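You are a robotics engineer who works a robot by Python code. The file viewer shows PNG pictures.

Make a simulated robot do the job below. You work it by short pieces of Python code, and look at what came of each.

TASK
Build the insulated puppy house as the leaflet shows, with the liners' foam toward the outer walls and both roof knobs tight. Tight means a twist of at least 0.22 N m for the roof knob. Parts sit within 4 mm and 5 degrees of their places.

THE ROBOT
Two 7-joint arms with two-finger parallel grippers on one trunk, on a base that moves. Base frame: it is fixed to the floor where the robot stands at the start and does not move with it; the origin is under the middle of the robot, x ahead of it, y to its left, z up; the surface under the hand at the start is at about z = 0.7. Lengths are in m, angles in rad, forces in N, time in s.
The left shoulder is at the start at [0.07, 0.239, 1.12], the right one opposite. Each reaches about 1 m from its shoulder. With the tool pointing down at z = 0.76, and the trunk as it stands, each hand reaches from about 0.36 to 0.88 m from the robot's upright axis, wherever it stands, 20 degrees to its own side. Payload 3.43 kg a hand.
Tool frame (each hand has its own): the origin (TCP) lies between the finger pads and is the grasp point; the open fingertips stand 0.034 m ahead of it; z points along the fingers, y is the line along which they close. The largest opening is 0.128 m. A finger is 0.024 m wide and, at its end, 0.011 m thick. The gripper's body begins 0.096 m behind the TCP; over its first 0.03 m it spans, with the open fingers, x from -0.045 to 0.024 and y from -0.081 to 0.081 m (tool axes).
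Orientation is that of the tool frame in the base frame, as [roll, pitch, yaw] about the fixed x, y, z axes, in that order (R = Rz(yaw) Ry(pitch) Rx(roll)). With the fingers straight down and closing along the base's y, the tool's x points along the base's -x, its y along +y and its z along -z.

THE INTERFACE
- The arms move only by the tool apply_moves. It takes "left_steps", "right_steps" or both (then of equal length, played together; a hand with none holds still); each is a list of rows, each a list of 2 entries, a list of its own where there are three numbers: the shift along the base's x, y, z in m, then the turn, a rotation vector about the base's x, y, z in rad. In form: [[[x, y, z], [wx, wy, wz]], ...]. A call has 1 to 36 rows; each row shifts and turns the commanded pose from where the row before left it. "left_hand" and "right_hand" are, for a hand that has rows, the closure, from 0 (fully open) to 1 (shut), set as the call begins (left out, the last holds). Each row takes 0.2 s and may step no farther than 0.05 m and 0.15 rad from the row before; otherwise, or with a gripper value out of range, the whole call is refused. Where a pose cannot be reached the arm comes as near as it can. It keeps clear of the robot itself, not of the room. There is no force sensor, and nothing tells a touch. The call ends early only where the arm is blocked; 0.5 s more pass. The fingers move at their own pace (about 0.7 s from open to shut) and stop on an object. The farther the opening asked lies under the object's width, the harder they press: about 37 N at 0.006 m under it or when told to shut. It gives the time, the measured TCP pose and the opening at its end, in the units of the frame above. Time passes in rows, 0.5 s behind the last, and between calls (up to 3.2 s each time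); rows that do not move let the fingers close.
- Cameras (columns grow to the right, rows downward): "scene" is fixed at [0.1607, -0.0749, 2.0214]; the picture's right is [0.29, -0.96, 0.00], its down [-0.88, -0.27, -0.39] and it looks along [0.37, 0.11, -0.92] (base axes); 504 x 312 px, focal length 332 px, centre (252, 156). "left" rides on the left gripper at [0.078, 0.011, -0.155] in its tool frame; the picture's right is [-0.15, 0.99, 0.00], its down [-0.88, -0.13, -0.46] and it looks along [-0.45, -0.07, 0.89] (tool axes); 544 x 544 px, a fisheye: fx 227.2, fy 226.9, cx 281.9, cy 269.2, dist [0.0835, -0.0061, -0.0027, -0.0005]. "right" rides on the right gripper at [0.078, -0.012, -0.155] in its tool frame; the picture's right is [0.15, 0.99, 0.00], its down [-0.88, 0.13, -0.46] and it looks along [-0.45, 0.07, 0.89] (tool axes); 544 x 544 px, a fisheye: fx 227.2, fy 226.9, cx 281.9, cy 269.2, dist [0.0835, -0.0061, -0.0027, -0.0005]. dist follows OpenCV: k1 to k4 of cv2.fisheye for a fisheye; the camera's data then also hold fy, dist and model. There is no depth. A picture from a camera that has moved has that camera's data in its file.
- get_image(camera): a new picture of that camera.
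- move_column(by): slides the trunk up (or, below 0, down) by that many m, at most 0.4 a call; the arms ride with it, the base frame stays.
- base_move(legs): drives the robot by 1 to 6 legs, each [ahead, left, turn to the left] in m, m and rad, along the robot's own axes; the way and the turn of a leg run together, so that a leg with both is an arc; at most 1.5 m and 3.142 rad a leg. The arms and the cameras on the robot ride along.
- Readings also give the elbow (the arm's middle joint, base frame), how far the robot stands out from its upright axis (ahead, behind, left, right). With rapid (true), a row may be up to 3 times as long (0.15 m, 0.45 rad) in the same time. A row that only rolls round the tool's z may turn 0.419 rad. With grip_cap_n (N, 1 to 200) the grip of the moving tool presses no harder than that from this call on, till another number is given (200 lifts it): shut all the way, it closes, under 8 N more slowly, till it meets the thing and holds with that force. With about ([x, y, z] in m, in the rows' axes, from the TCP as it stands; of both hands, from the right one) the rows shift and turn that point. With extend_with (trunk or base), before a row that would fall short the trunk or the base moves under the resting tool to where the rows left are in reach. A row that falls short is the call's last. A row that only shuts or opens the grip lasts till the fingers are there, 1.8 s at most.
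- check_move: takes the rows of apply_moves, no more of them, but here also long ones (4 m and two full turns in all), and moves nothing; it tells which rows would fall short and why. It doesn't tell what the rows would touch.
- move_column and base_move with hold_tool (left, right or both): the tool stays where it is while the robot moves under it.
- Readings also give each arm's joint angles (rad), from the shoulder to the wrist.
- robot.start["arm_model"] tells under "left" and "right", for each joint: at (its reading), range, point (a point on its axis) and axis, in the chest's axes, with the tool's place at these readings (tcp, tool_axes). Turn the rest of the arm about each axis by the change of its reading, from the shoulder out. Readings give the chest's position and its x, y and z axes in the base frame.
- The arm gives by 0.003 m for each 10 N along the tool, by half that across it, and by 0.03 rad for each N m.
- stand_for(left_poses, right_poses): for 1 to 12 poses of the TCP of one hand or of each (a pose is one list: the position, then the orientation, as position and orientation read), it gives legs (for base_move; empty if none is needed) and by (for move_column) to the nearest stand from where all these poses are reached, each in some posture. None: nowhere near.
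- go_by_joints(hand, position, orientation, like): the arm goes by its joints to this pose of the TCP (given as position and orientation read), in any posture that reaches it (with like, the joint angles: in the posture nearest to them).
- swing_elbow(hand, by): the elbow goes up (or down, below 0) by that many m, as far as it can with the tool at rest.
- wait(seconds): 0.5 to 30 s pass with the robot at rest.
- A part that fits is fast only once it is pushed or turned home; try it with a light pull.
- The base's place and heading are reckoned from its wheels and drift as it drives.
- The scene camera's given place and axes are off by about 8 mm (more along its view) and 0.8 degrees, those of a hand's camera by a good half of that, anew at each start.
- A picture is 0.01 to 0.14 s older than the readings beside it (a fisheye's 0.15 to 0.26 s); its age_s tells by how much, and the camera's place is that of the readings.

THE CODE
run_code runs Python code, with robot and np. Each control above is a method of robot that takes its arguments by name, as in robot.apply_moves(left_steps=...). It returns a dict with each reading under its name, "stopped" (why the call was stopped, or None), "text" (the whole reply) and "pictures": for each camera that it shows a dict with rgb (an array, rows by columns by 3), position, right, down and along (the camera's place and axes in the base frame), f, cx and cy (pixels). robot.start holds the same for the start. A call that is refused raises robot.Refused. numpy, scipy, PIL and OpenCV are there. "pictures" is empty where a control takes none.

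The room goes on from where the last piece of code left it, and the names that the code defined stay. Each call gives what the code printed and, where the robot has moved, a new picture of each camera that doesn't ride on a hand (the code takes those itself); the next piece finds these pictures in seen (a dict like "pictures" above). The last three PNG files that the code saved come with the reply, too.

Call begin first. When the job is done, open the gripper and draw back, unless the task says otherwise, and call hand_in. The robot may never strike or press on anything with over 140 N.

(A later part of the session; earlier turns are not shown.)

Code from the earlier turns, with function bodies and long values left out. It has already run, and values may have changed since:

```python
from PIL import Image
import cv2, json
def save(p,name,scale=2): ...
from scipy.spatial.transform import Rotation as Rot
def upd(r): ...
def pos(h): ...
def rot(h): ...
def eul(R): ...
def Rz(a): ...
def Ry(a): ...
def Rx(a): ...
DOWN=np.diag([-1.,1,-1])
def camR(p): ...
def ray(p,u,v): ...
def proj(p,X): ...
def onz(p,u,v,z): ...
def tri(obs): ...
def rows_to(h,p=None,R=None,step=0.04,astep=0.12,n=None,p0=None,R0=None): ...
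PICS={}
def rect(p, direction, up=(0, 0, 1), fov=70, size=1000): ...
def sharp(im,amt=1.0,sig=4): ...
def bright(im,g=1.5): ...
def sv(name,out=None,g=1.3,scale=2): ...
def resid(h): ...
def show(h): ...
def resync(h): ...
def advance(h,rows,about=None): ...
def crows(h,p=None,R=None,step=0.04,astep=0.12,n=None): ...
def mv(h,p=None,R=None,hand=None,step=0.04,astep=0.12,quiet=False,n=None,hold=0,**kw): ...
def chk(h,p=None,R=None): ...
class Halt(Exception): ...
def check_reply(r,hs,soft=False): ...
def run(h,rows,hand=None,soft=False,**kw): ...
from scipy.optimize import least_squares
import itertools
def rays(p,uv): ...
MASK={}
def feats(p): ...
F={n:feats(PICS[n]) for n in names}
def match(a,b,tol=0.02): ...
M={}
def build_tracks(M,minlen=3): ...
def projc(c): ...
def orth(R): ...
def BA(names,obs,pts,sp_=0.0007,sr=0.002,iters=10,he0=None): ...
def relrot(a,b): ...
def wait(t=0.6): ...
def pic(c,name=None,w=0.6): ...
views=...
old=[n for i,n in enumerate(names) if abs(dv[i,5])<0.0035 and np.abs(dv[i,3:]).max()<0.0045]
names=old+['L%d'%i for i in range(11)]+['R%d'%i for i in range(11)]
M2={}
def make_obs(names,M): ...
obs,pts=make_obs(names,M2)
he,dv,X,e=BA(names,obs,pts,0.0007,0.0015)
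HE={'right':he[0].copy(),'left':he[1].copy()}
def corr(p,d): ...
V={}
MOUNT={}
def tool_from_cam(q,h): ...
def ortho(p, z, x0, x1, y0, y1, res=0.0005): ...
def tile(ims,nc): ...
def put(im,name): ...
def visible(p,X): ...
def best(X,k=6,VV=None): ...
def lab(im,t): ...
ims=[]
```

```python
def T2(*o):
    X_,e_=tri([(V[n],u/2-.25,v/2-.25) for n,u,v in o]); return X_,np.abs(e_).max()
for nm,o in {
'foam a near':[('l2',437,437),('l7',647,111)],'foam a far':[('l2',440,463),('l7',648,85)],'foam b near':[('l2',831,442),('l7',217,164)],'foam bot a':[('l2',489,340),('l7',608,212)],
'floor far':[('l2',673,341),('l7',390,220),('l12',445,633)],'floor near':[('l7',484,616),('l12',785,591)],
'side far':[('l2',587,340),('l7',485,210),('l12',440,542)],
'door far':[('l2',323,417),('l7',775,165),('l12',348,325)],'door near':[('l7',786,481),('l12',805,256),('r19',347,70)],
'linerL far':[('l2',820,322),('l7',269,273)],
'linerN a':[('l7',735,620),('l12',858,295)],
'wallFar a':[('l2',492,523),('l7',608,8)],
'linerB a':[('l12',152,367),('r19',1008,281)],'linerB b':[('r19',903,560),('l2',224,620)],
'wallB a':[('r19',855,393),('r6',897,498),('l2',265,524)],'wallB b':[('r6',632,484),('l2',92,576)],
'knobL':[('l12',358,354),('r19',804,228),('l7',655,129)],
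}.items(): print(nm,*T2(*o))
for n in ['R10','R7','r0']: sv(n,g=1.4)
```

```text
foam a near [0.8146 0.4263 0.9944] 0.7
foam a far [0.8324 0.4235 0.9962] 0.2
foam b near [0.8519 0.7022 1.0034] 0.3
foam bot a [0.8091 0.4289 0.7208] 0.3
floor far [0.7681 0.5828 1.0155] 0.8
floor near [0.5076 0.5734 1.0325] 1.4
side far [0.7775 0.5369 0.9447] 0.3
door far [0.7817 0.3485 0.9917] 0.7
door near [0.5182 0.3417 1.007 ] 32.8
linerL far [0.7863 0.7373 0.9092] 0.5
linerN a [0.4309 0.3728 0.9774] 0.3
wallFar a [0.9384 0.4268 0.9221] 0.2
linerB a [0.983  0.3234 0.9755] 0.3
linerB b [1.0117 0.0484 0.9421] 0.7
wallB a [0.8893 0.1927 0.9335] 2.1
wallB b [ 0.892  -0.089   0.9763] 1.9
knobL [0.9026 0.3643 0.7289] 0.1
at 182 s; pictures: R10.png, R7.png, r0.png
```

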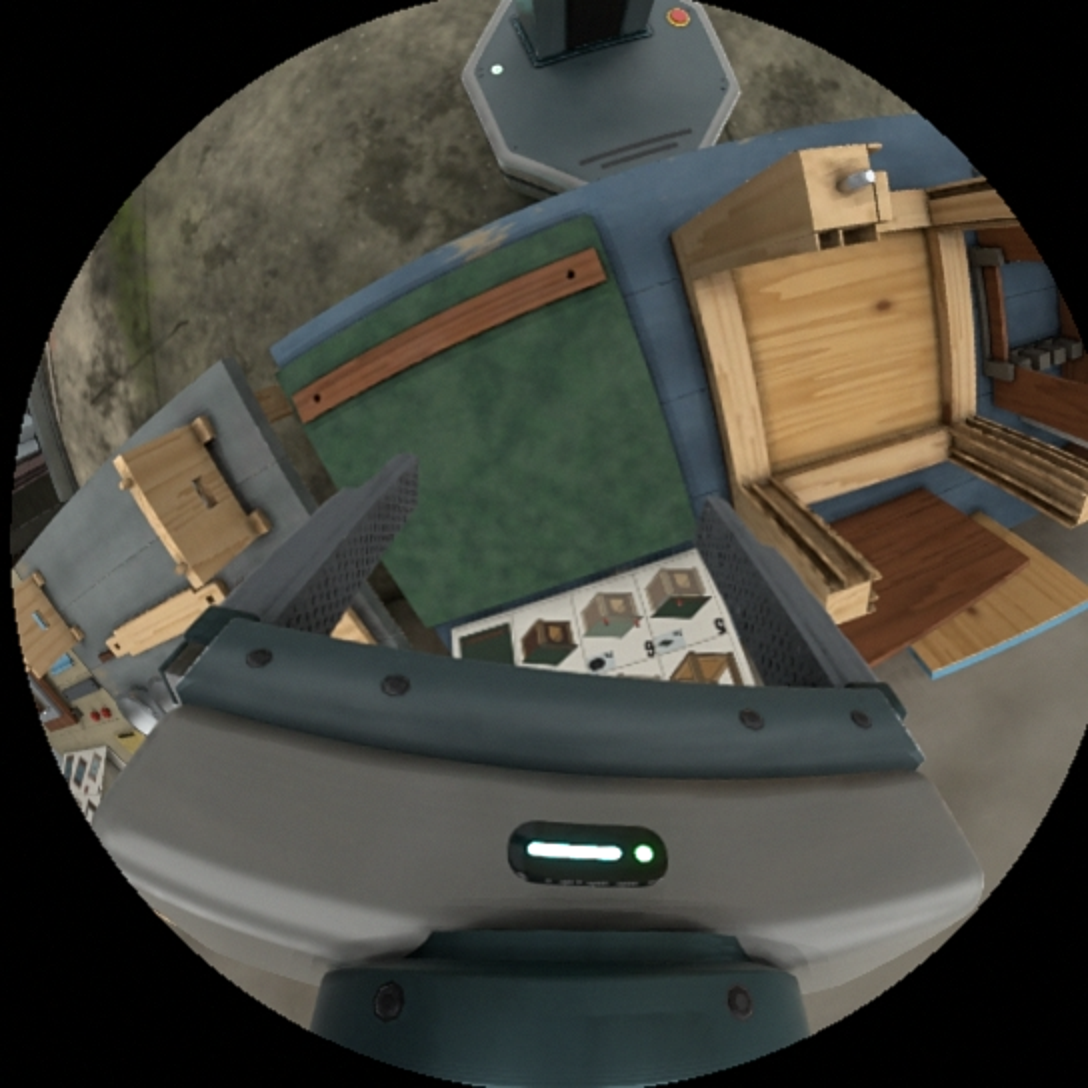

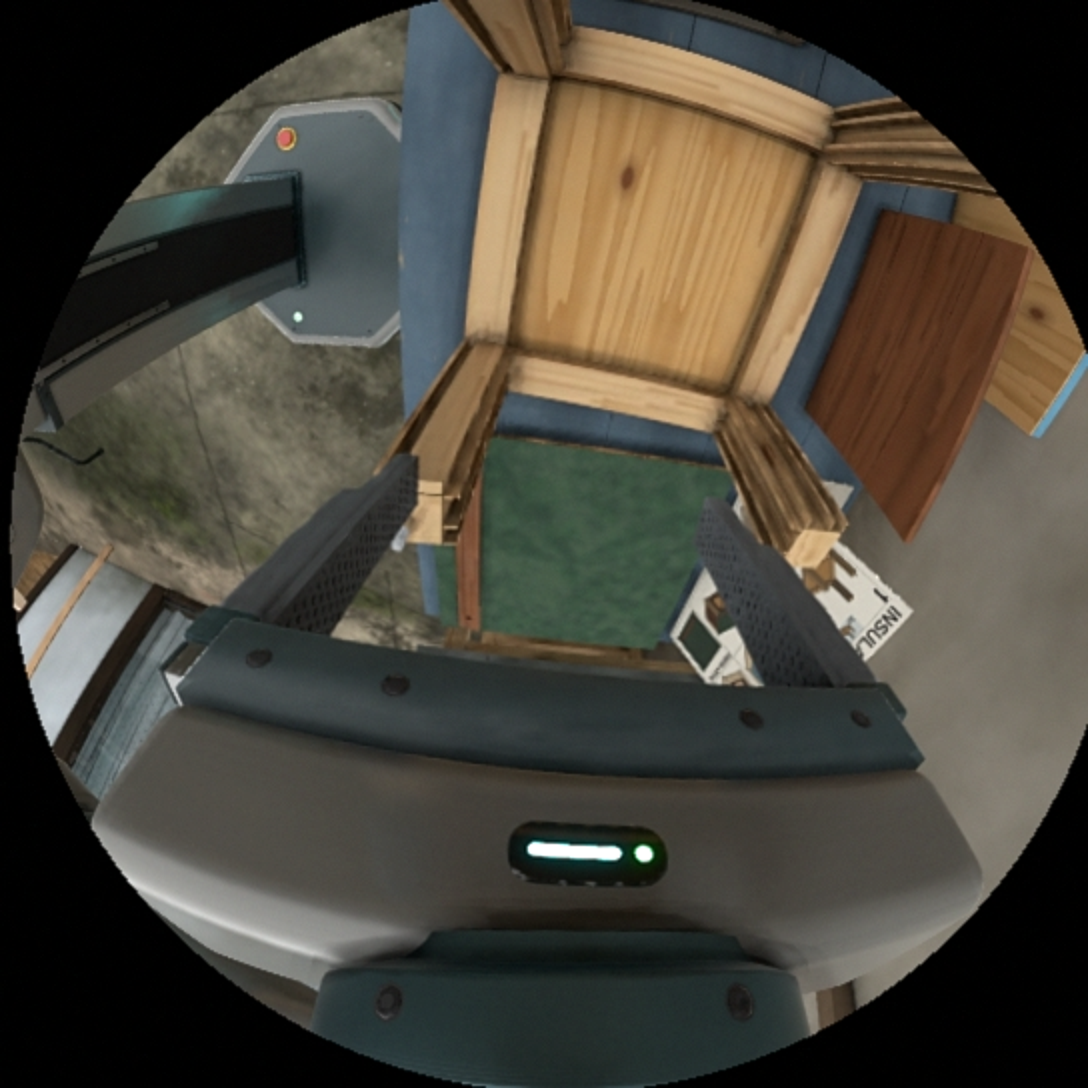

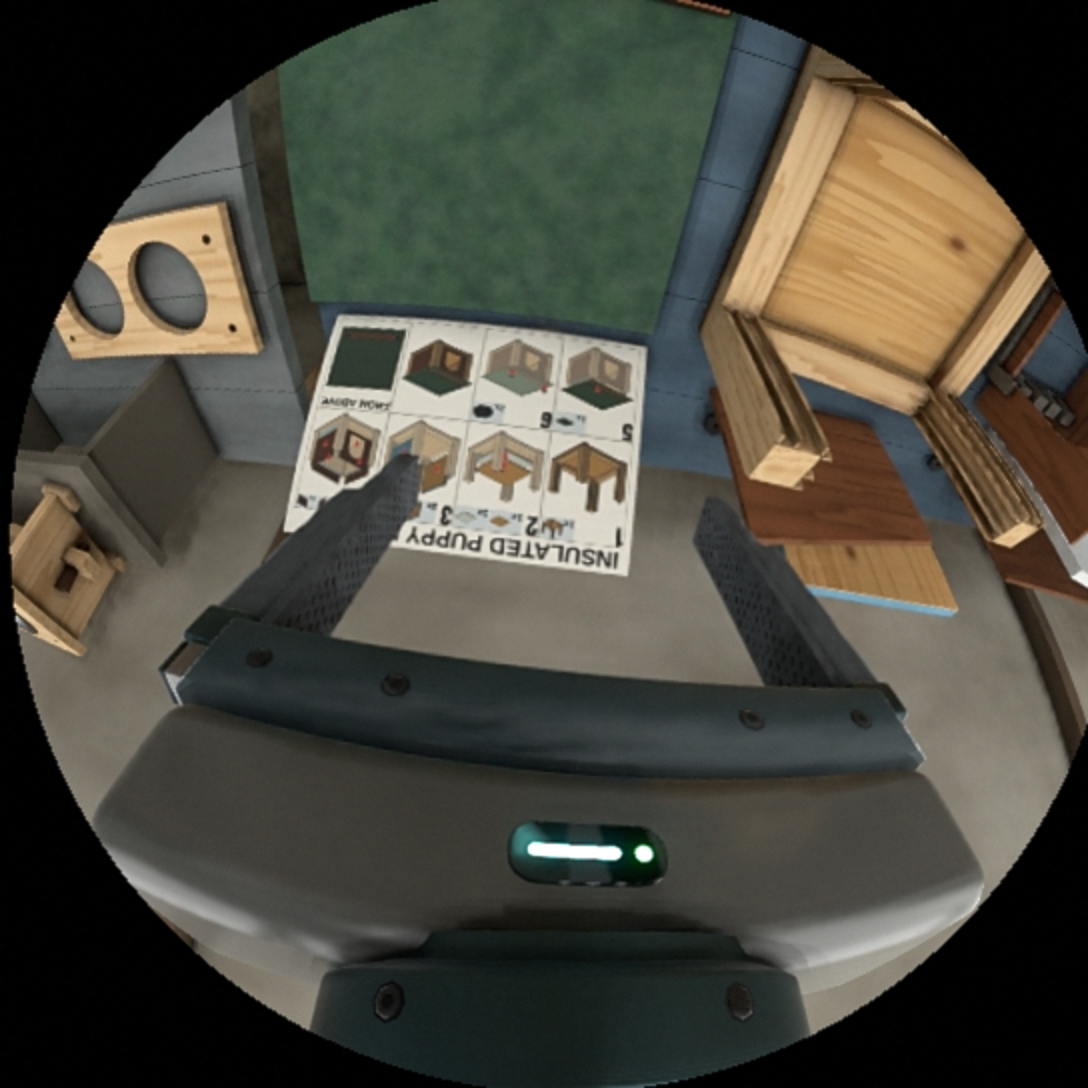

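```python
from scipy.ndimage import map_coordinates, gaussian_filter
FACES=[(0,3,2,1),(4,5,6,7),(0,1,5,4),(1,2,6,5),(2,3,7,6),(3,0,4,7)]
EDGES=[(0,1),(1,2),(2,3),(3,0),(4,5),(5,6),(6,7),(7,4),(0,4),(1,5),(2,6),(3,7)]
def planes(c):
    m=c.mean(0); out=[]
    for f in FACES:
        n=np.cross(c[f[2]]-c[f[0]],c[f[3]]-c[f[1]]); n/=np.linalg.norm(n); p0=c[list(f)].mean(0)
        if n@(p0-m)<0: n=-n
        out.append([*n,n@p0])
    return np.array(out)
def occluded(C,Xs,boxes,shrink=0.0008):
    occ=np.zeros(len(Xs),bool); D=Xs-C
    for c in boxes:
        pl=planes(c); a=pl[:,3]-shrink-pl[:,:3]@C; b=D@pl[:,:3].T
        with np.errstate(divide='ignore',invalid='ignore'): t=a/b
        t0=np.where(b<0,t,-np.inf).max(1); t1=np.where(b>0,t,np.inf).min(1)
        occ|=(np.maximum(t0,0)<np.minimum(t1,1.0))
    return occ
def panel_local(a):
    w,t=a['w']/2,a['t']/2; h1,h2=a['h']-a.get('dh',0)/2,a['h']+a.get('dh',0)/2
    return np.array([[-w,-t,0],[w,-t,0],[w,t,0],[-w,t,0],[-w,-t,h1],[w,-t,h2],[w,t,h2],[-w,t,h1]])
def panel_R(a): return Rz(a['yaw'])@Rx(a.get('lean',0))@Ry(a.get('tip',0))
def panel(a): return panel_local(a)@panel_R(a).T+[a['x'],a['y'],a['z']]
def segs_of(c,which=None): return np.array([[c[i],c[j]] for k,(i,j) in enumerate(EDGES) if which is None or k in which])
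def smooth(p):
    if 'sm' not in p: p['sm']=np.stack([gaussian_filter(p['rgb'][...,c].astype(np.float32),0.6) for c in range(3)],-1)
    return p['sm']
def measure(p,S,occ,rng,ds=0.008,mask=True,thr=3.0,trim=0.002):
    idx=[];ts=[]
    for k,(a,b) in enumerate(S):
        L=np.linalg.norm(b-a); n=max(1,int(L/ds)); t=(np.arange(n)+.5)/n; t=trim/L+t*(1-2*trim/L) if L>3*trim else t; idx+=[k]*n; ts+=list(t)
    idx=np.array(idx); ts=np.array(ts); Xs=S[idx,0]+(S[idx,1]-S[idx,0])*ts[:,None]; d=S[idx,1]-S[idx,0]; d/=np.linalg.norm(d,axis=1,keepdims=True)
    uv=proj(p,Xs); H,W=p['rgb'].shape[:2]
    ok=(uv[:,0]>4)&(uv[:,0]<W-5)&(uv[:,1]>4)&(uv[:,1]<H-5)&(((Xs-p['position'])@p['along'])>0)
    if mask and 'hand' in p:
        mk=p.get('mask',MASK[p['hand']]); ok&=mk[np.clip(uv[:,1],0,H-1).astype(int),np.clip(uv[:,0],0,W-1).astype(int)]>0
    ok&=~occluded(p['position'],Xs,occ)
    tg=proj(p,Xs+d*1e-4)-uv; tl=np.linalg.norm(tg,axis=1); ok&=tl>1e-4*60
    idx,ts,uv,tg=idx[ok],ts[ok],uv[ok],tg[ok]/tl[ok,None]
    if len(idx)==0: return None
    nr=np.stack([-tg[:,1],tg[:,0]],1); o=np.arange(-rng-0.75,rng+0.76,0.25); sm=smooth(p); prof=0
    for s_ in(-1,0,1):
        G=uv[:,None]+nr[:,None]*o[None,:,None]+tg[:,None]*s_
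        prof=prof+np.stack([map_coordinates(sm[...,c],[G[...,1],G[...,0]],order=1,mode='nearest') for c in range(3)],-1)/3
    g=np.linalg.norm(prof[:,4:]-prof[:,:-4],axis=-1); o=o[2:-2]
    pk=(g[:,1:-1]>=g[:,:-2])&(g[:,1:-1]>g[:,2:]); sc=np.where(pk,np.sqrt(g[:,1:-1])*np.exp(-0.5*(o[1:-1]/(rng*0.8))**2),0); j=sc.argmax(1)+1; ar=np.arange(len(j))
    good=(sc.max(1)>0)&(g[ar,j]>thr); den=g[ar,j-1]-2*g[ar,j]+g[ar,j+1]; off=o[j]+0.25*0.5*(g[ar,j-1]-g[ar,j+1])/np.where(np.abs(den)>1e-6,den,-1)
    return dict(idx=idx[good],t=ts[good],uv=(uv+nr*off[:,None])[good],n=nr[good],g=g[ar,j][good])
def fit(segfn,a,free,views,occfn,rngs=(5,3,2,1.5),ds=0.008,prior=None,verbose=True,thr=3.0):
    a=dict(a); a0=dict(a)
    for rng in rngs:
        S=segfn(a); occ=occfn(a); ms=[(p,measure(p,S,occ,rng,ds,thr=thr)) for p in views]; ms=[(p,m) for p,m in ms if m and len(m['idx'])]
        def res(x):
            b=dict(a); b.update(zip(free,x)); S=segfn(b)
            r=[((proj(p,S[m['idx'],0]+(S[m['idx'],1]-S[m['idx'],0])*m['t'][:,None])-m['uv'])*m['n']).sum(1)*np.sqrt(np.minimum(m['g'],25)/25) for p,m in ms]
            if prior: r.append(np.array([(b[k]-a0[k])/s_ for k,s_ in prior.items() if k in free]))
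            return np.concatenate(r)
        sol=least_squares(res,[a[k] for k in free],loss='cauchy',f_scale=max(0.3,rng/5),x_scale='jac',max_nfev=25)
        a.update(zip(free,map(float,sol.x)))
    if verbose:
        try: sd=np.sqrt(np.diag(np.linalg.inv(sol.jac.T@sol.jac)))*0.5
        except Exception: sd=np.zeros(len(free))
        print('n',len(sol.fun),'med',np.median(np.abs(sol.fun)).round(2),' '.join('%s=%.4f(%.4f)'%(k,a[k],s_) for k,s_ in zip(free,sd)))
    return a
def overlay(p,S,occ=(),scale=2,crop=None,g=1.3,col=(255,0,255)):
    im=cv2.resize(bright(p['rgb'],g),None,fx=scale,fy=scale,interpolation=cv2.INTER_CUBIC)
    for a,b in S:
        n=max(3,int(np.linalg.norm(b-a)/(0.008/scale))); Xs=a+(b-a)*np.linspace(0,1,n)[:,None]; ok=~occluded(p['position'],Xs,occ)
        for u,v in ((proj(p,Xs[ok])+.5)*scale-.5):
            if 0<=u<im.shape[1]-1 and 0<=v<im.shape[0]-1: im[int(round(v)),int(round(u))]=col; 
    if crop: im=im[int(crop[1]*scale):int(crop[3]*scale),int(crop[0]*scale):int(crop[2]*scale)]
    return im
def from2(pa,pb,t,z=0.718,**k):
    pa,pb=np.array(pa),np.array(pb); d=pb-pa
    return dict(x=(pa[0]+pb[0])/2,y=(pa[1]+pb[1])/2,z=z,yaw=np.degrees(np.arctan2(d[1],d[0])),w=np.hypot(d[0],d[1]),t=t,h=(pa[2]+pb[2])/2-z,dh=d[2],lean=0,tip=0,**k)
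l7=V['l7']
print('side near',onz(l7,549/2,573/2,0.9447),onz(l7,549/2,573/2,0.975),T2(('l7',549,573),('l12',720,503)))
for n in ['l0','l5','l13']: sv(n)
```

```text
side near [0.4814 0.5341 0.9447] [0.4999 0.5301 0.975 ] (array([0.5438, 0.5137, 1.021 ]), np.float64(10.4))
at 182 s; pictures: l0.png, l5.png, l13.png
```

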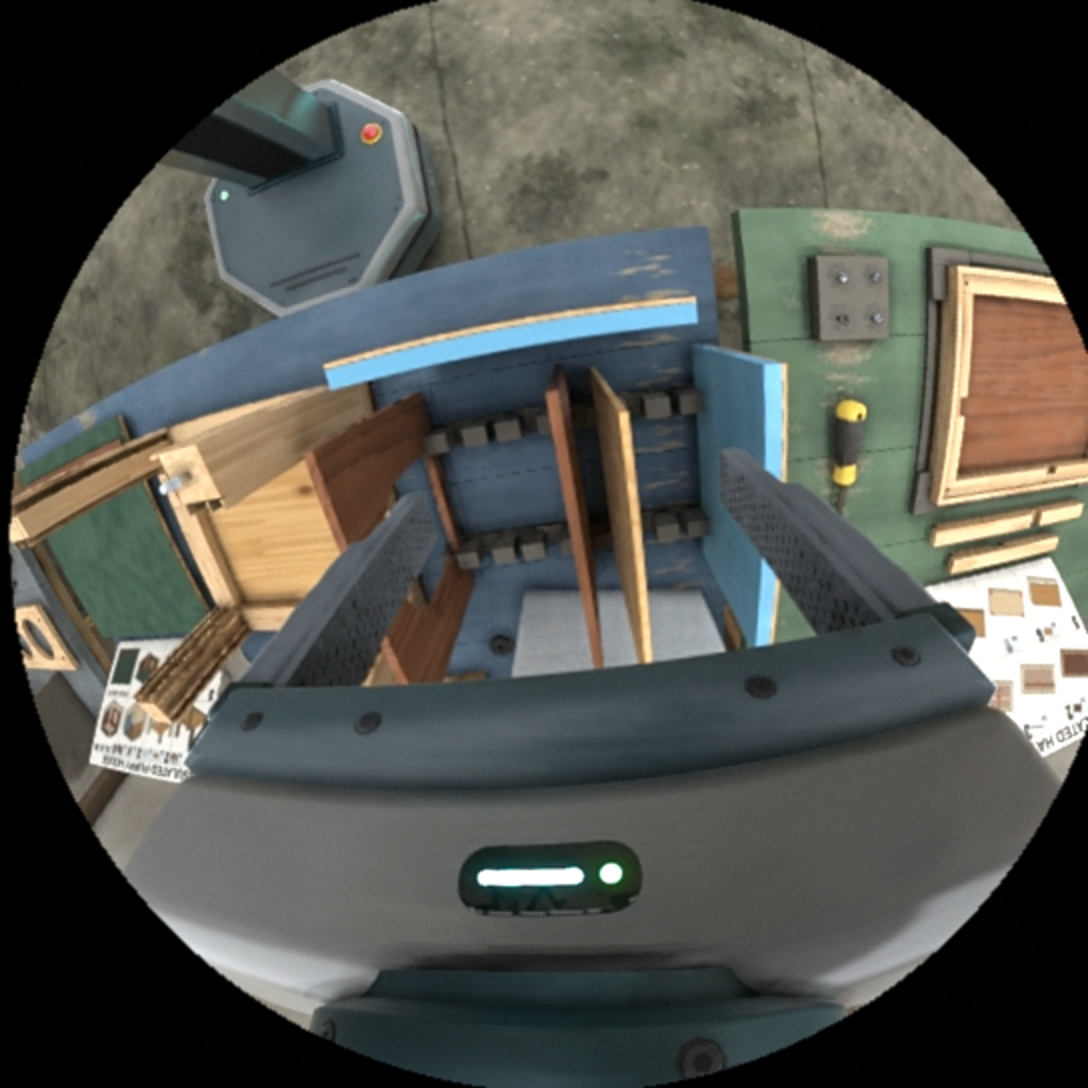

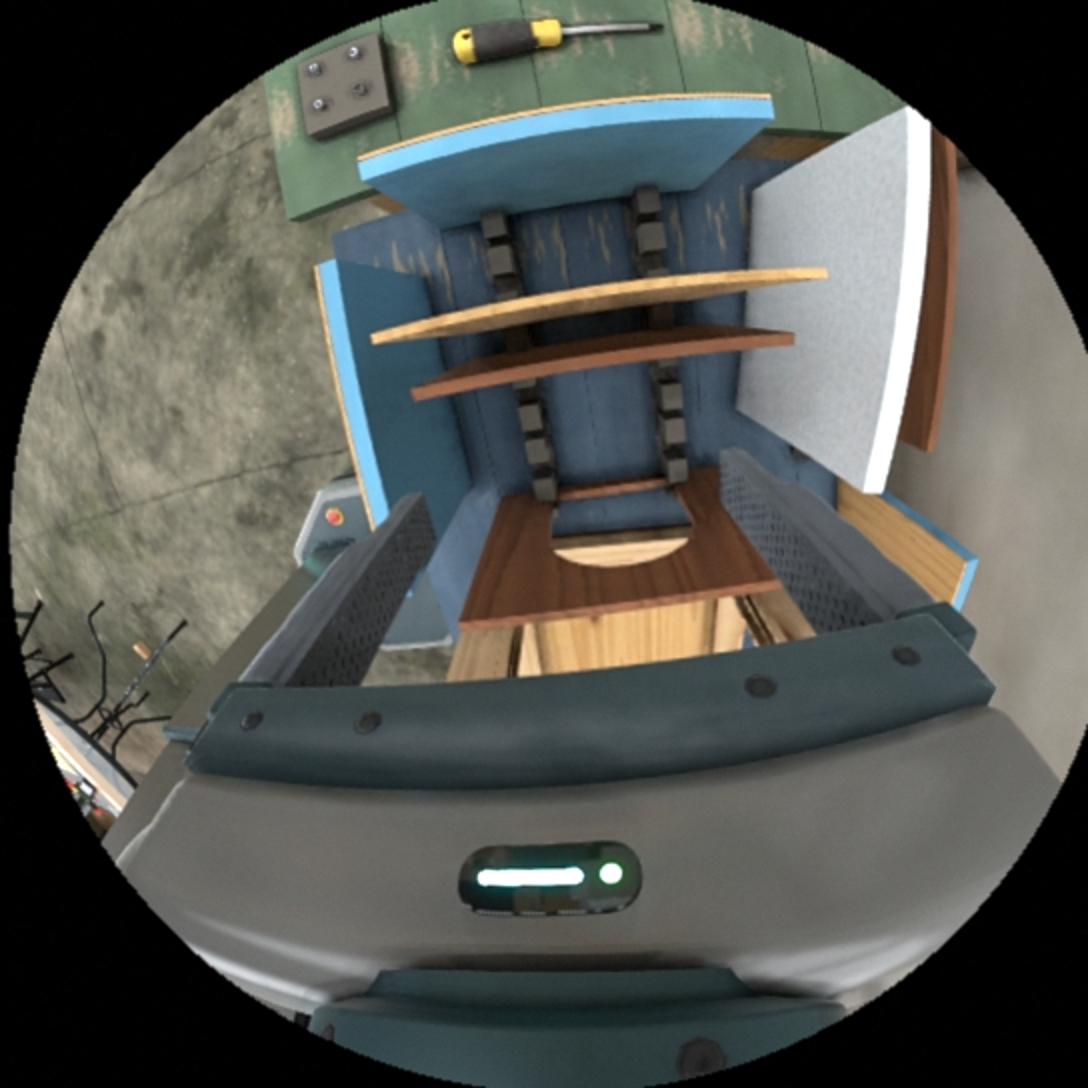

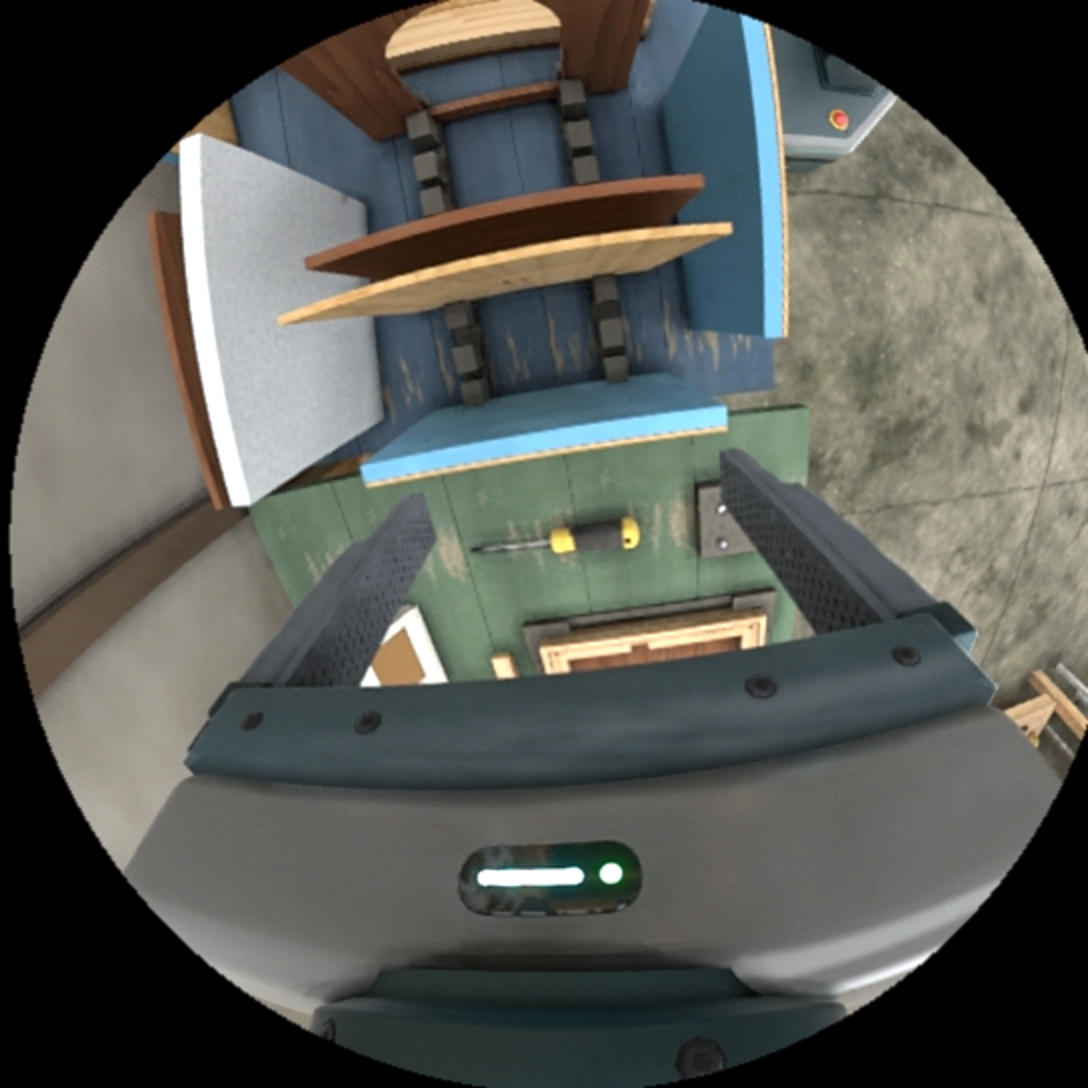

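```python
C={}
for nm,o in {
'foam a':[('l2',438,450),('l7',647,98),('l5',873,493),('l13',190,137)],'foam b':[('l2',829,454),('l7',217,151),('l5',918,110),('l13',240,505)],
'floor a':[('l7',484,616),('l5',374,339),('l13',731,229)],'floor b':[('l2',673,341),('l7',390,220),('l5',826,273),('l13',280,320)],
'side1 a':[('l7',549,573),('l5',413,394),('l13',703,181)],'side1 b':[('l2',587,340),('l7',485,210),('l5',794,339),('l13',307,262)],
'door a':[('l7',786,481),('l12',805,256),('l5',461,626)],'door b':[('l2',323,417),('l7',775,165),('l12',348,325),('l5',779,584)],
'linL a':[('l5',361,168),('l13',727,420)],'linL b':[('l2',820,322),('l7',269,273),('l5',772,106),('l13',364,475)],
'linN a':[('l7',735,620),('l12',858,295),('l0',328,377)],'linN b':[('l7',442,622),('l0',696,309),('l5',323,263),('l13',777,337)],
'wallF a':[('l2',492,523),('l7',608,8),('l5',932,450),('l13',153,215)],'wallF b':[('l5',952,140),('l13',218,506)],
'linB a':[('r19',903,560),('l2',224,620),('R7',1037,435),('R10',932,675)],'linB b':[('l12',152,367),('r19',1008,281),('r6',941,596)],
'wallB a':[('r6',632,484),('l2',92,576),('R7',908,541)],'wallB b':[('r19',855,393),('r6',897,498),('l2',265,524),('R7',1031,254)],
}.items(): C[nm],e_=T2(*o); print(nm,C[nm],e_)
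PAN={k:from2(C[k+' a'],C[k+' b'],t) for k,t in dict(foam=.02,floor=.008,side1=.01,door=.01,linL=.02,linN=.02,wallF=.01,linB=.02,wallB=.01).items()}
def box(x0,x1,y0,y1,z0,z1): return np.array([[x0,y0,z0],[x1,y0,z0],[x1,y1,z0],[x0,y1,z0],[x0,y0,z1],[x1,y0,z1],[x1,y1,z1],[x0,y1,z1]],float)
POSTS=[box(.443,.5,.222,.278,.72,1.022),box(.435,.492,-.115,-.06,.72,1.022),box(.762,.818,.21,.265,.72,.992),box(.755,.81,-.125,-.07,.72,.992)]
VL=list(V.values())
for rep in range(2):
  for k in PAN:
    others=[panel(b) for j,b in PAN.items() if j!=k]+POSTS
    print(k,end=' ')
    PAN[k]=fit(lambda a:segs_of(panel(a)),PAN[k],['x','y','z','yaw','w','t','h','dh','lean','tip'],VL,lambda a:[panel(a)]+others,rngs=(6,4,2.5) if rep==0 else (2.5,1.5),ds=0.012,verbose=rep==1,prior=dict(z=.005,lean=2,tip=1))
allb=[panel(b) for b in PAN.values()]
S=np.concatenate([segs_of(b) for b in allb])
put(overlay(V['l7'],S,allb+POSTS),'v1');put(overlay(V['L9'],S,allb+POSTS),'v2');put(overlay(V['r19'],S,allb+POSTS),'v3')
```

```text
foam a [0.82   0.4271 1.0034] 0.8
foam b [0.8617 0.7017 1.0034] 0.6
floor a [0.4888 0.581  1.011 ] 1.1
floor b [0.7685 0.5834 1.013 ] 0.6
side1 a [0.4802 0.5344 0.9427] 0.6
side1 b [0.7778 0.5368 0.9443] 0.8
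door a [0.515  0.3493 1.0021] 33.6
door b [0.7765 0.3453 0.9864] 11.7
linL a [0.4731 0.7174 0.9314] 0.6
linL b [0.7776 0.7149 0.9451] 0.9
linN a [0.4314 0.3734 0.9773] 1.0
linN b [0.4306 0.6527 0.9364] 0.9
wallF a [0.9306 0.4307 0.9363] 2.0
wallF b [0.9784 0.7214 0.9133] 0.3
linB a [1.015  0.0461 0.939 ] 0.9
linB b [0.9797 0.3233 0.9776] 0.7
wallB a [ 0.8922 -0.0883  0.9759] 1.9
wallB b [0.8898 0.1912 0.9338] 2.3
foam floor side1 door linL linN wallF linB wallB foam n 1895 med 0.17 x=0.8421(0.0002) y=0.5644(0.0002) z=0.7035(0.0007) yaw=81.4469(0.0354) w=0.2806(0.0002) t=0.0197(0.0001) h=0.2979(0.0007) dh=-0.0004(0.0005) lean=0.0227(0.0440) tip=-0.0750(0.0526)
floor n 1225 med 0.23 x=0.6290(0.0004) y=0.5760(0.0002) z=0.7310(0.0017) yaw=0.5090(0.0389) w=0.2801(0.0003) t=0.0062(0.0001) h=0.2824(0.0017) dh=0.0004(0.0007) lean=-1.3822(0.0395) tip=0.0830(0.1093)
side1 n 1769 med 0.16 x=0.6295(0.0002) y=0.5356(0.0002) z=0.7144(0.0006) yaw=0.5556(0.0352) w=0.3000(0.0002) t=0.0099(0.0001) h=0.2282(0.0007) dh=-0.0001(0.0006) lean=0.0066(0.0433) tip=0.0247(0.0870)
door n 2159 med 0.15 x=0.6529(0.0002) y=0.3482(0.0001) z=0.7368(0.0002) yaw=0.5157(0.0309) w=0.2568(0.0004) t=0.0099(0.0001) h=0.2561(0.0003) dh=0.0001(0.0004) lean=0.0105(0.0235) tip=0.0653(0.0654)
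linL n 752 med 0.18 x=0.6273(0.0003) y=0.7139(0.0004) z=0.7156(0.0013) yaw=0.6733(0.0698) w=0.3002(0.0003) t=0.0200(0.0002) h=0.2300(0.0014) dh=0.0008(0.0009) lean=0.0282(0.1020) tip=0.1890(0.1247)
linN n 1459 med 0.2 x=0.4318(0.0003) y=0.5126(0.0003) z=0.7081(0.0010) yaw=89.9248(0.0528) w=0.2801(0.0003) t=0.0199(0.0001) h=0.2493(0.0010) dh=-0.0386(0.0007) lean=0.0136(0.0663) tip=-0.0575(0.0994)
wallF n 1627 med 0.26 x=0.9457(0.0007) y=0.5688(0.0008) z=0.6795(0.0012) yaw=86.4370(0.1653) w=0.2791(0.0011) t=0.0000(0.0002) h=0.2531(0.0013) dh=0.0001(0.0013) lean=-0.8376(0.1697) tip=-0.8634(0.1578)
linB n 1739 med 0.14 x=0.9998(0.0003) y=0.1846(0.0002) z=0.7035(0.0007) yaw=96.7148(0.0648) w=0.2814(0.0002) t=0.0201(0.0002) h=0.2529(0.0008) dh=0.0390(0.0004) lean=-0.0282(0.1024) tip=-0.0994(0.0634)
wallB n 2931 med 0.16 x=0.8890(0.0002) y=0.0516(0.0002) z=0.7097(0.0005) yaw=90.8009(0.0374) w=0.2805(0.0002) t=0.0092(0.0001) h=0.2465(0.0006) dh=-0.0399(0.0005) lean=0.0562(0.0579) tip=-0.1090(0.0568)
at 182 s; pictures: v1.png, v2.png, v3.png
```

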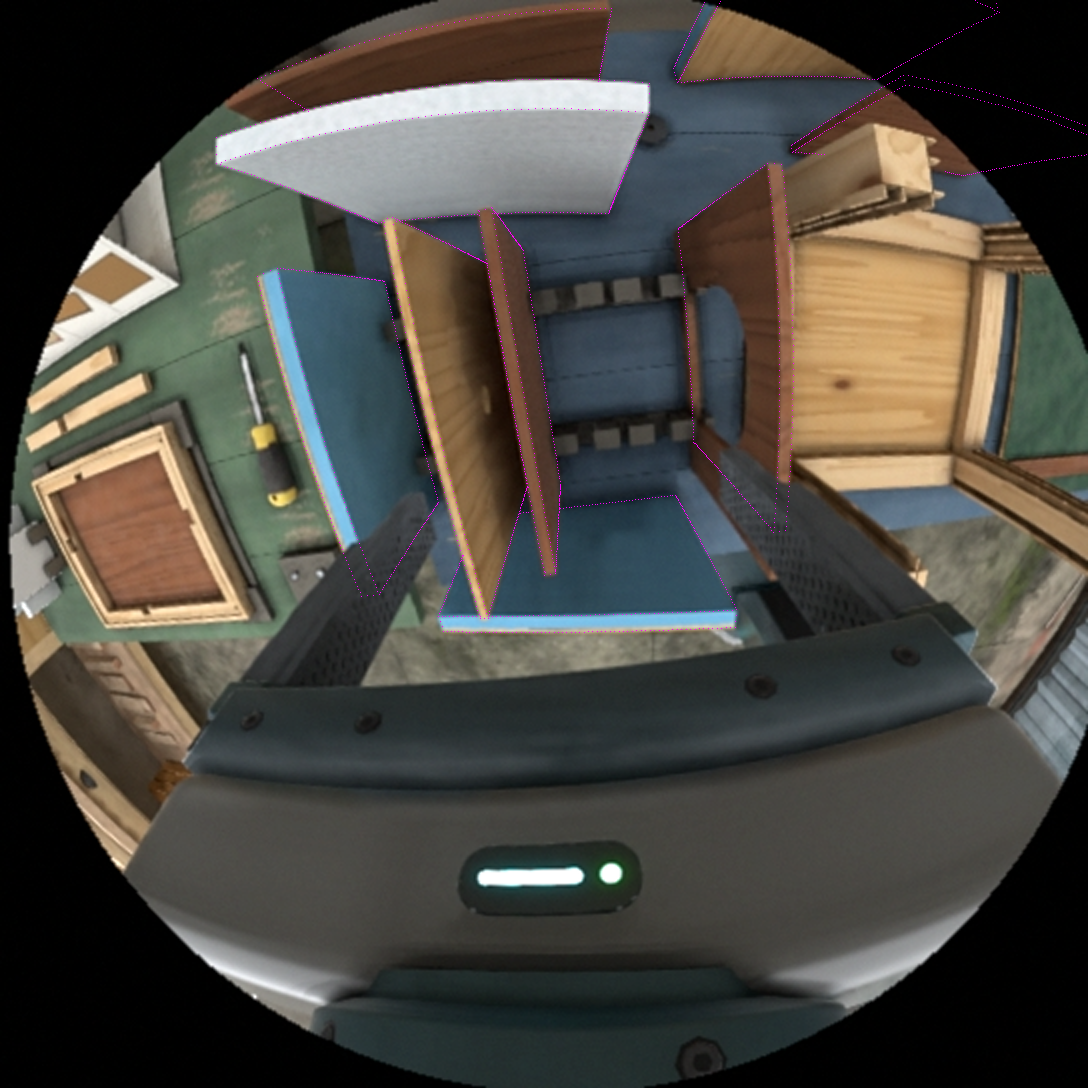

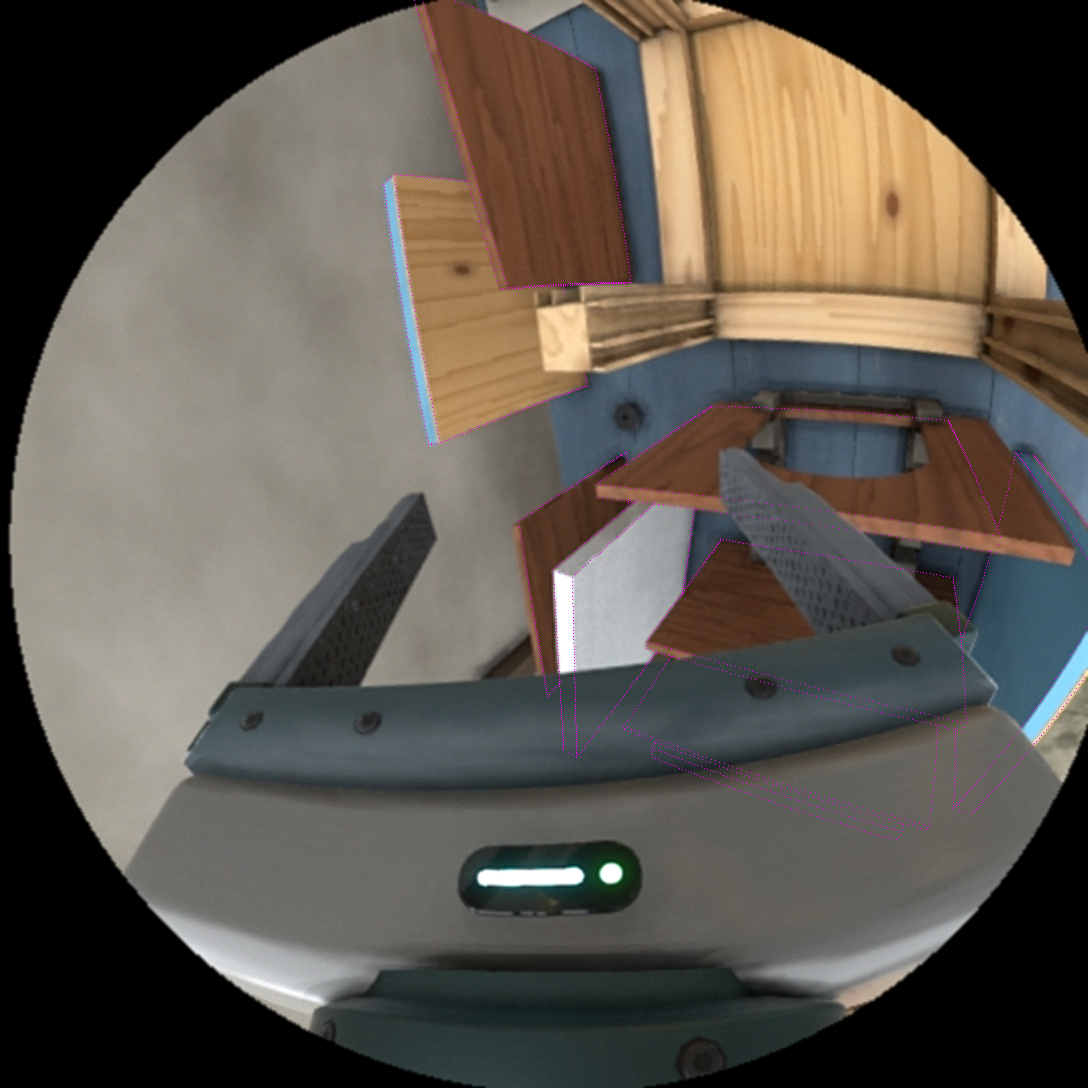

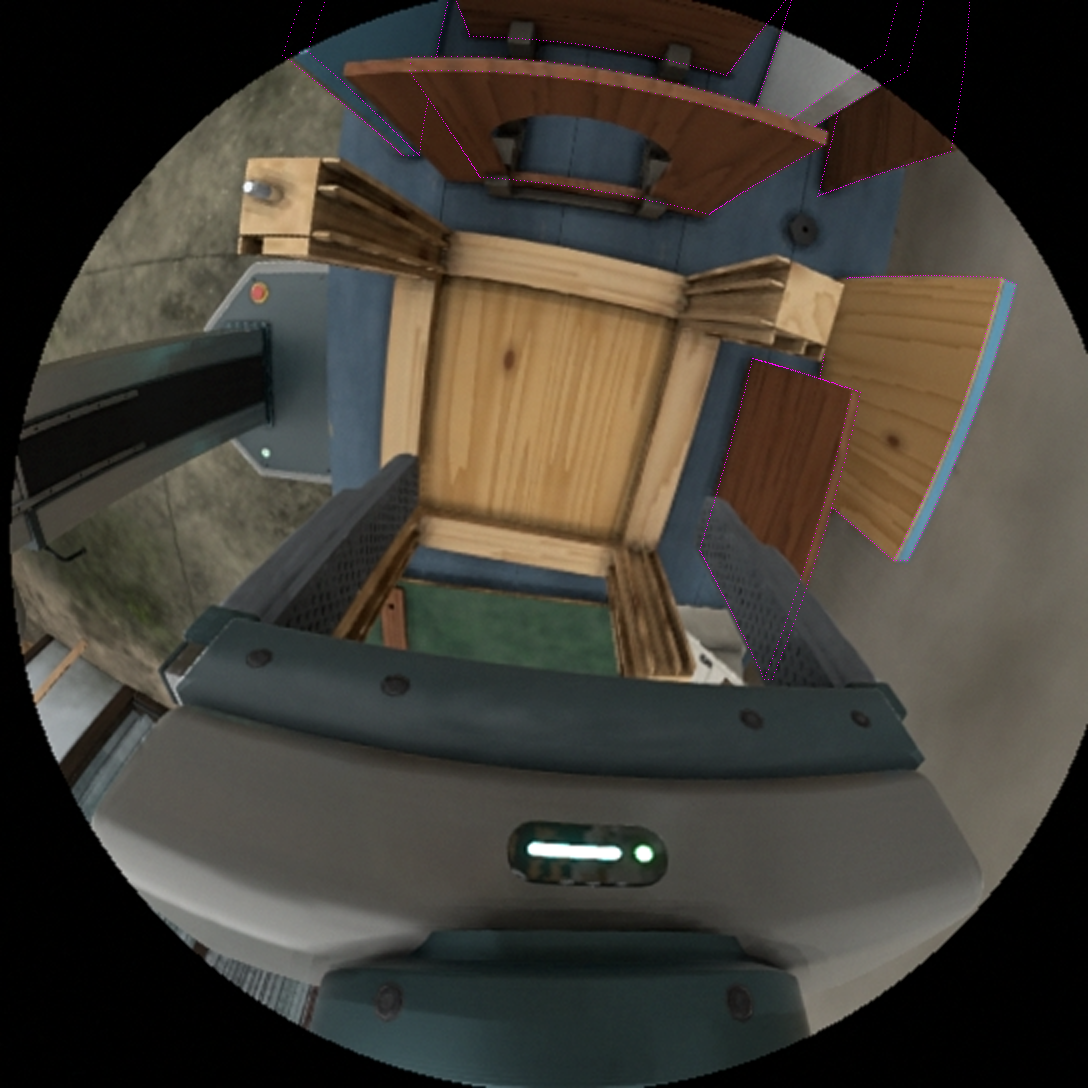

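```python
PAN['door'].update(x=0.631,w=0.30,z=0.714,h=0.279); PAN['floor'].update(z=0.714,h=0.2995)
for k in ['door','floor']:
    others=[panel(b) for j,b in PAN.items() if j!=k]+POSTS
    PAN[k]=fit(lambda a:segs_of(panel(a)),PAN[k],['x','y','z','yaw','w','t','h','lean'],VL,lambda a:[panel(a)]+others,rngs=(3,2,1.5),ds=0.012,prior=dict(z=.002,lean=2,tip=1))
def FR(a): return Rz(a['yaw'])
def toW(a,L): return np.asarray(L,float)@FR(a).T+[a['x'],a['y'],0]
def ztop(a,x): return a['zt']-a['sl']*x
def sbox(a,x0,x1,y0,y1,z0,dz=0):
    x0,x1=sorted((x0,x1)); y0,y1=sorted((y0,y1)); c=box(x0,x1,y0,y1,z0,1); c[4:,2]=ztop(a,c[4:,0])+dz; return toW(a,c)
def frame_posts(a):
    return [sbox(a,sx*a['a'],sx*(a['a']+a['sx']),sy*a['b'],sy*(a['b']+a['sy']),a['zr']) for sx in(-1,1) for sy in(-1,1)]
def frame_fins(a):
    out=[]
    for sx in(-1,1):
        for sy in(-1,1):
            for k in '123':
                out.append(sbox(a,sx*a['a'],sx*(a['a']-a['fd']),sy*(a['b']+a['f'+k]-a['ft']/2),sy*(a['b']+a['f'+k]+a['ft']/2),a['zr'],a['fz']))
                if sx>0 or k=='3': out.append(sbox(a,sx*(a['a']+a['g'+k]-a['ft']/2),sx*(a['a']+a['g'+k]+a['ft']/2),sy*a['b'],sy*(a['b']-a['fd']),a['zr'],a['fz']))
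            if sx<0: out.append(sbox(a,sx*(a['a']+a['d1']),sx*(a['a']+a['d2']),sy*a['b'],sy*(a['b']-a['fd']),a['zr'],a['fz']))
    return out
def frame_rails(a):
    out=[]
    for s_ in(-1,1):
        x0,x1=sorted((s_*a['wa'],s_*a['oa'])); out.append(toW(a,box(x0,x1,-a['ob'],a['ob'],a['zb']-0.01,a['zr'])))
        y0,y1=sorted((s_*a['wb'],s_*a['ob'])); out.append(toW(a,box(-a['oa'],a['oa'],y0,y1,a['zb']-0.01,a['zr'])))
    return out
FRM=dict(x=0.627,y=0.078,yaw=-1.5,a=0.141,b=0.151,sx=0.045,sy=0.045,zt=1.005,sl=0.1,zr=0.765,zb=0.742,fd=0.01,ft=0.002,f1=0.001,f2=0.027,f3=0.044,g1=0.001,g2=0.027,g3=0.044,d1=0,d2=0.03,fz=0,wa=0.141,wb=0.151,oa=0.186,ob=0.196)
# post-top corner picks from the top views
def px2(c,u,v,col,row): return np.array([c[0]+.05-(v-334*row)*0.0003,c[1]+.05-(u-334*col)*0.0003,c[2]])
cs=[(0.468,0.255,1.021),(0.468,-0.07,1.021),(0.795,0.255,0.991),(0.795,-0.07,0.991)]
def tri_o(c,row,o): return tri([(V[n],*proj(V[n],px2(c,u,v,col,row))) for n,col,u,v in o])
print(tri_o(cs[0],0,[('L5',0,247,94),('l10',1,566,94),('l8',2,911,97),('r19',3,1246,97)]))
print(tri_o(cs[0],0,[('L5',0,90,254),('l10',1,402,250),('l8',2,746,259),('r19',3,1085,260)]))
print(tri_o(cs[1],1,[('R8',0,187,473),('r10',1,517,473),('R1',2,853,478),('R0',3,1172,478)]))
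print(tri_o(cs[2],2,[('L3',0,296,901),('L2',1,627,902),('r19',2,959,903),('L9',3,1293,907)]))
print(tri_o(cs[2],2,[('L3',0,154,759),('L2',1,487,764),('r19',2,823,766),('L9',3,1152,773)]))
print(tri_o(cs[3],3,[('r8',0,228,1277),('r7',1,561,1276),('r13',2,889,1274),('r6',3,1233,1283)]))
for nm,o in {'well BL':[('R7',812,150),('r19',673,321),('R10',942,425)],'well FL':[('R7',557,83),('r19',441,277)]}.items(): print(nm,T2(*o))
```

```text
n 2792 med 0.18 x=0.6314(0.0001) y=0.3477(0.0001) z=0.7143(0.0004) yaw=0.5808(0.0205) w=0.2999(0.0001) t=0.0098(0.0001) h=0.2786(0.0004) lean=-0.0405(0.0248)
n 1213 med 0.22 x=0.6290(0.0001) y=0.5756(0.0002) z=0.7200(0.0035) yaw=0.5060(0.0330) w=0.2800(0.0003) t=0.0061(0.0001) h=0.2934(0.0035) lean=-1.4022(0.0369)
(array([0.4926, 0.2315, 1.0281]), [[-0.1, 0.4], [-0.8, 0.4], [-0.5, -0.0], [-0.3, -0.6]])
(array([0.4489, 0.2772, 1.0329]), [[-0.1, 0.4], [-0.3, -0.1], [0.1, -0.3], [-0.0, -0.7]])
(array([ 0.4768, -0.0744,  1.0255]), [[-0.3, 0.1], [-0.3, -0.3], [0.1, -0.4], [-0.3, 0.5]])
(array([0.777 , 0.2174, 0.9854]), [[-0.6, -0.1], [-0.1, 0.0], [-0.2, 0.5], [-0.0, -0.1]])
(array([0.8232, 0.2613, 0.9788]), [[0.0, 0.1], [-0.0, 0.0], [0.2, -0.1], [0.1, -0.2]])
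(array([ 0.7634, -0.0877,  0.9858]), [[0.3, -0.2], [0.2, -0.5], [0.1, -0.1], [-0.1, 0.7]])
well BL (array([0.7689, 0.2147, 0.7284]), np.float64(2.0))
well FL (array([0.4964, 0.2214, 0.7343]), np.float64(1.6))
at 182 s; pictures: none, as the robot has not moved
```

```python
FRM.update(x=0.6275,y=0.0717,yaw=-2.85,a=0.1425,b=0.153,zt=1.006,sl=0.1428,zr=0.757,zb=0.731,wa=0.1425,wb=0.153,oa=0.1875,ob=0.198)
allb=[panel(b) for b in PAN.values()]
def frame_all(a): return frame_posts(a)+frame_fins(a)+frame_rails(a)
def post_segs(a):
    S=[segs_of(c,[4,5,6,7]) for c in frame_posts(a)]
    for c in frame_posts(a):
        k=np.argmax(np.linalg.norm(c[:4,:2]-[a['x'],a['y']],axis=1)); S.append(segs_of(c,[8+k]))
    return np.concatenate(S)
FRM=fit(post_segs,FRM,['x','y','yaw','a','b','sx','sy','zt','sl'],VL,lambda a:frame_posts(a)+allb,rngs=(3,2,1.5,1),ds=0.005)
def loc_ortho(p,a,x0,x1,y0,y1,res=0.0002,z=None,dz=0):
    xs=np.arange(x1,x0,-res); ys=np.arange(y1,y0,-res); gx,gy=np.meshgrid(xs,ys,indexing='ij')
    G=toW(a,np.stack([gx,gy,ztop(a,gx)+dz if z is None else np.full_like(gx,z)],-1))
    uv=proj(p,G).astype(np.float32)
    return cv2.remap(p['rgb'],uv[...,0],uv[...,1],cv2.INTER_CUBIC)
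def post_stack(a,VV,k=10,z=None):
    ims=[]
    for sx in(1,-1):
        for sy in(1,-1):
            cx,cy=sx*(a['a']+0.0175),sy*(a['b']+0.0175); Xw=toW(a,[cx,cy,ztop(a,cx) if z is None else z])
            st=[loc_ortho(VV[n],a,cx-.035,cx+.035,cy-.035,cy+.035,0.000125,z).astype(float) for n in best(Xw,k,VV)]
            st=[s_*(150/np.percentile(s_,85)) for s_ in st]
            ims.append(bright(np.mean(st,0),1.3))
    return ims
put(tile(post_stack(FRM,V),2),'v1')
ns=best(np.array([0.63,0.07,0.75]),8); print(ns)
put(tile([lab(bright(loc_ortho(V[n],FRM,-.21,.21,-.22,.22,0.0007,z=0.757),1.2),n) for n in ns[:4]],2),'v2')
```

```text
n 3723 med 0.25 x=0.6267(0.0000) y=0.0721(0.0000) yaw=-2.5811(0.0106) a=0.1430(0.0001) b=0.1529(0.0001) sx=0.0458(0.0001) sy=0.0463(0.0001) zt=1.0046(0.0001) sl=0.1402(0.0004)
['R6', 'R4', 'R7', 'R8', 'L4', 'r20', 'L9', 'L6']
at 182 s; pictures: v1.png, v2.png
```

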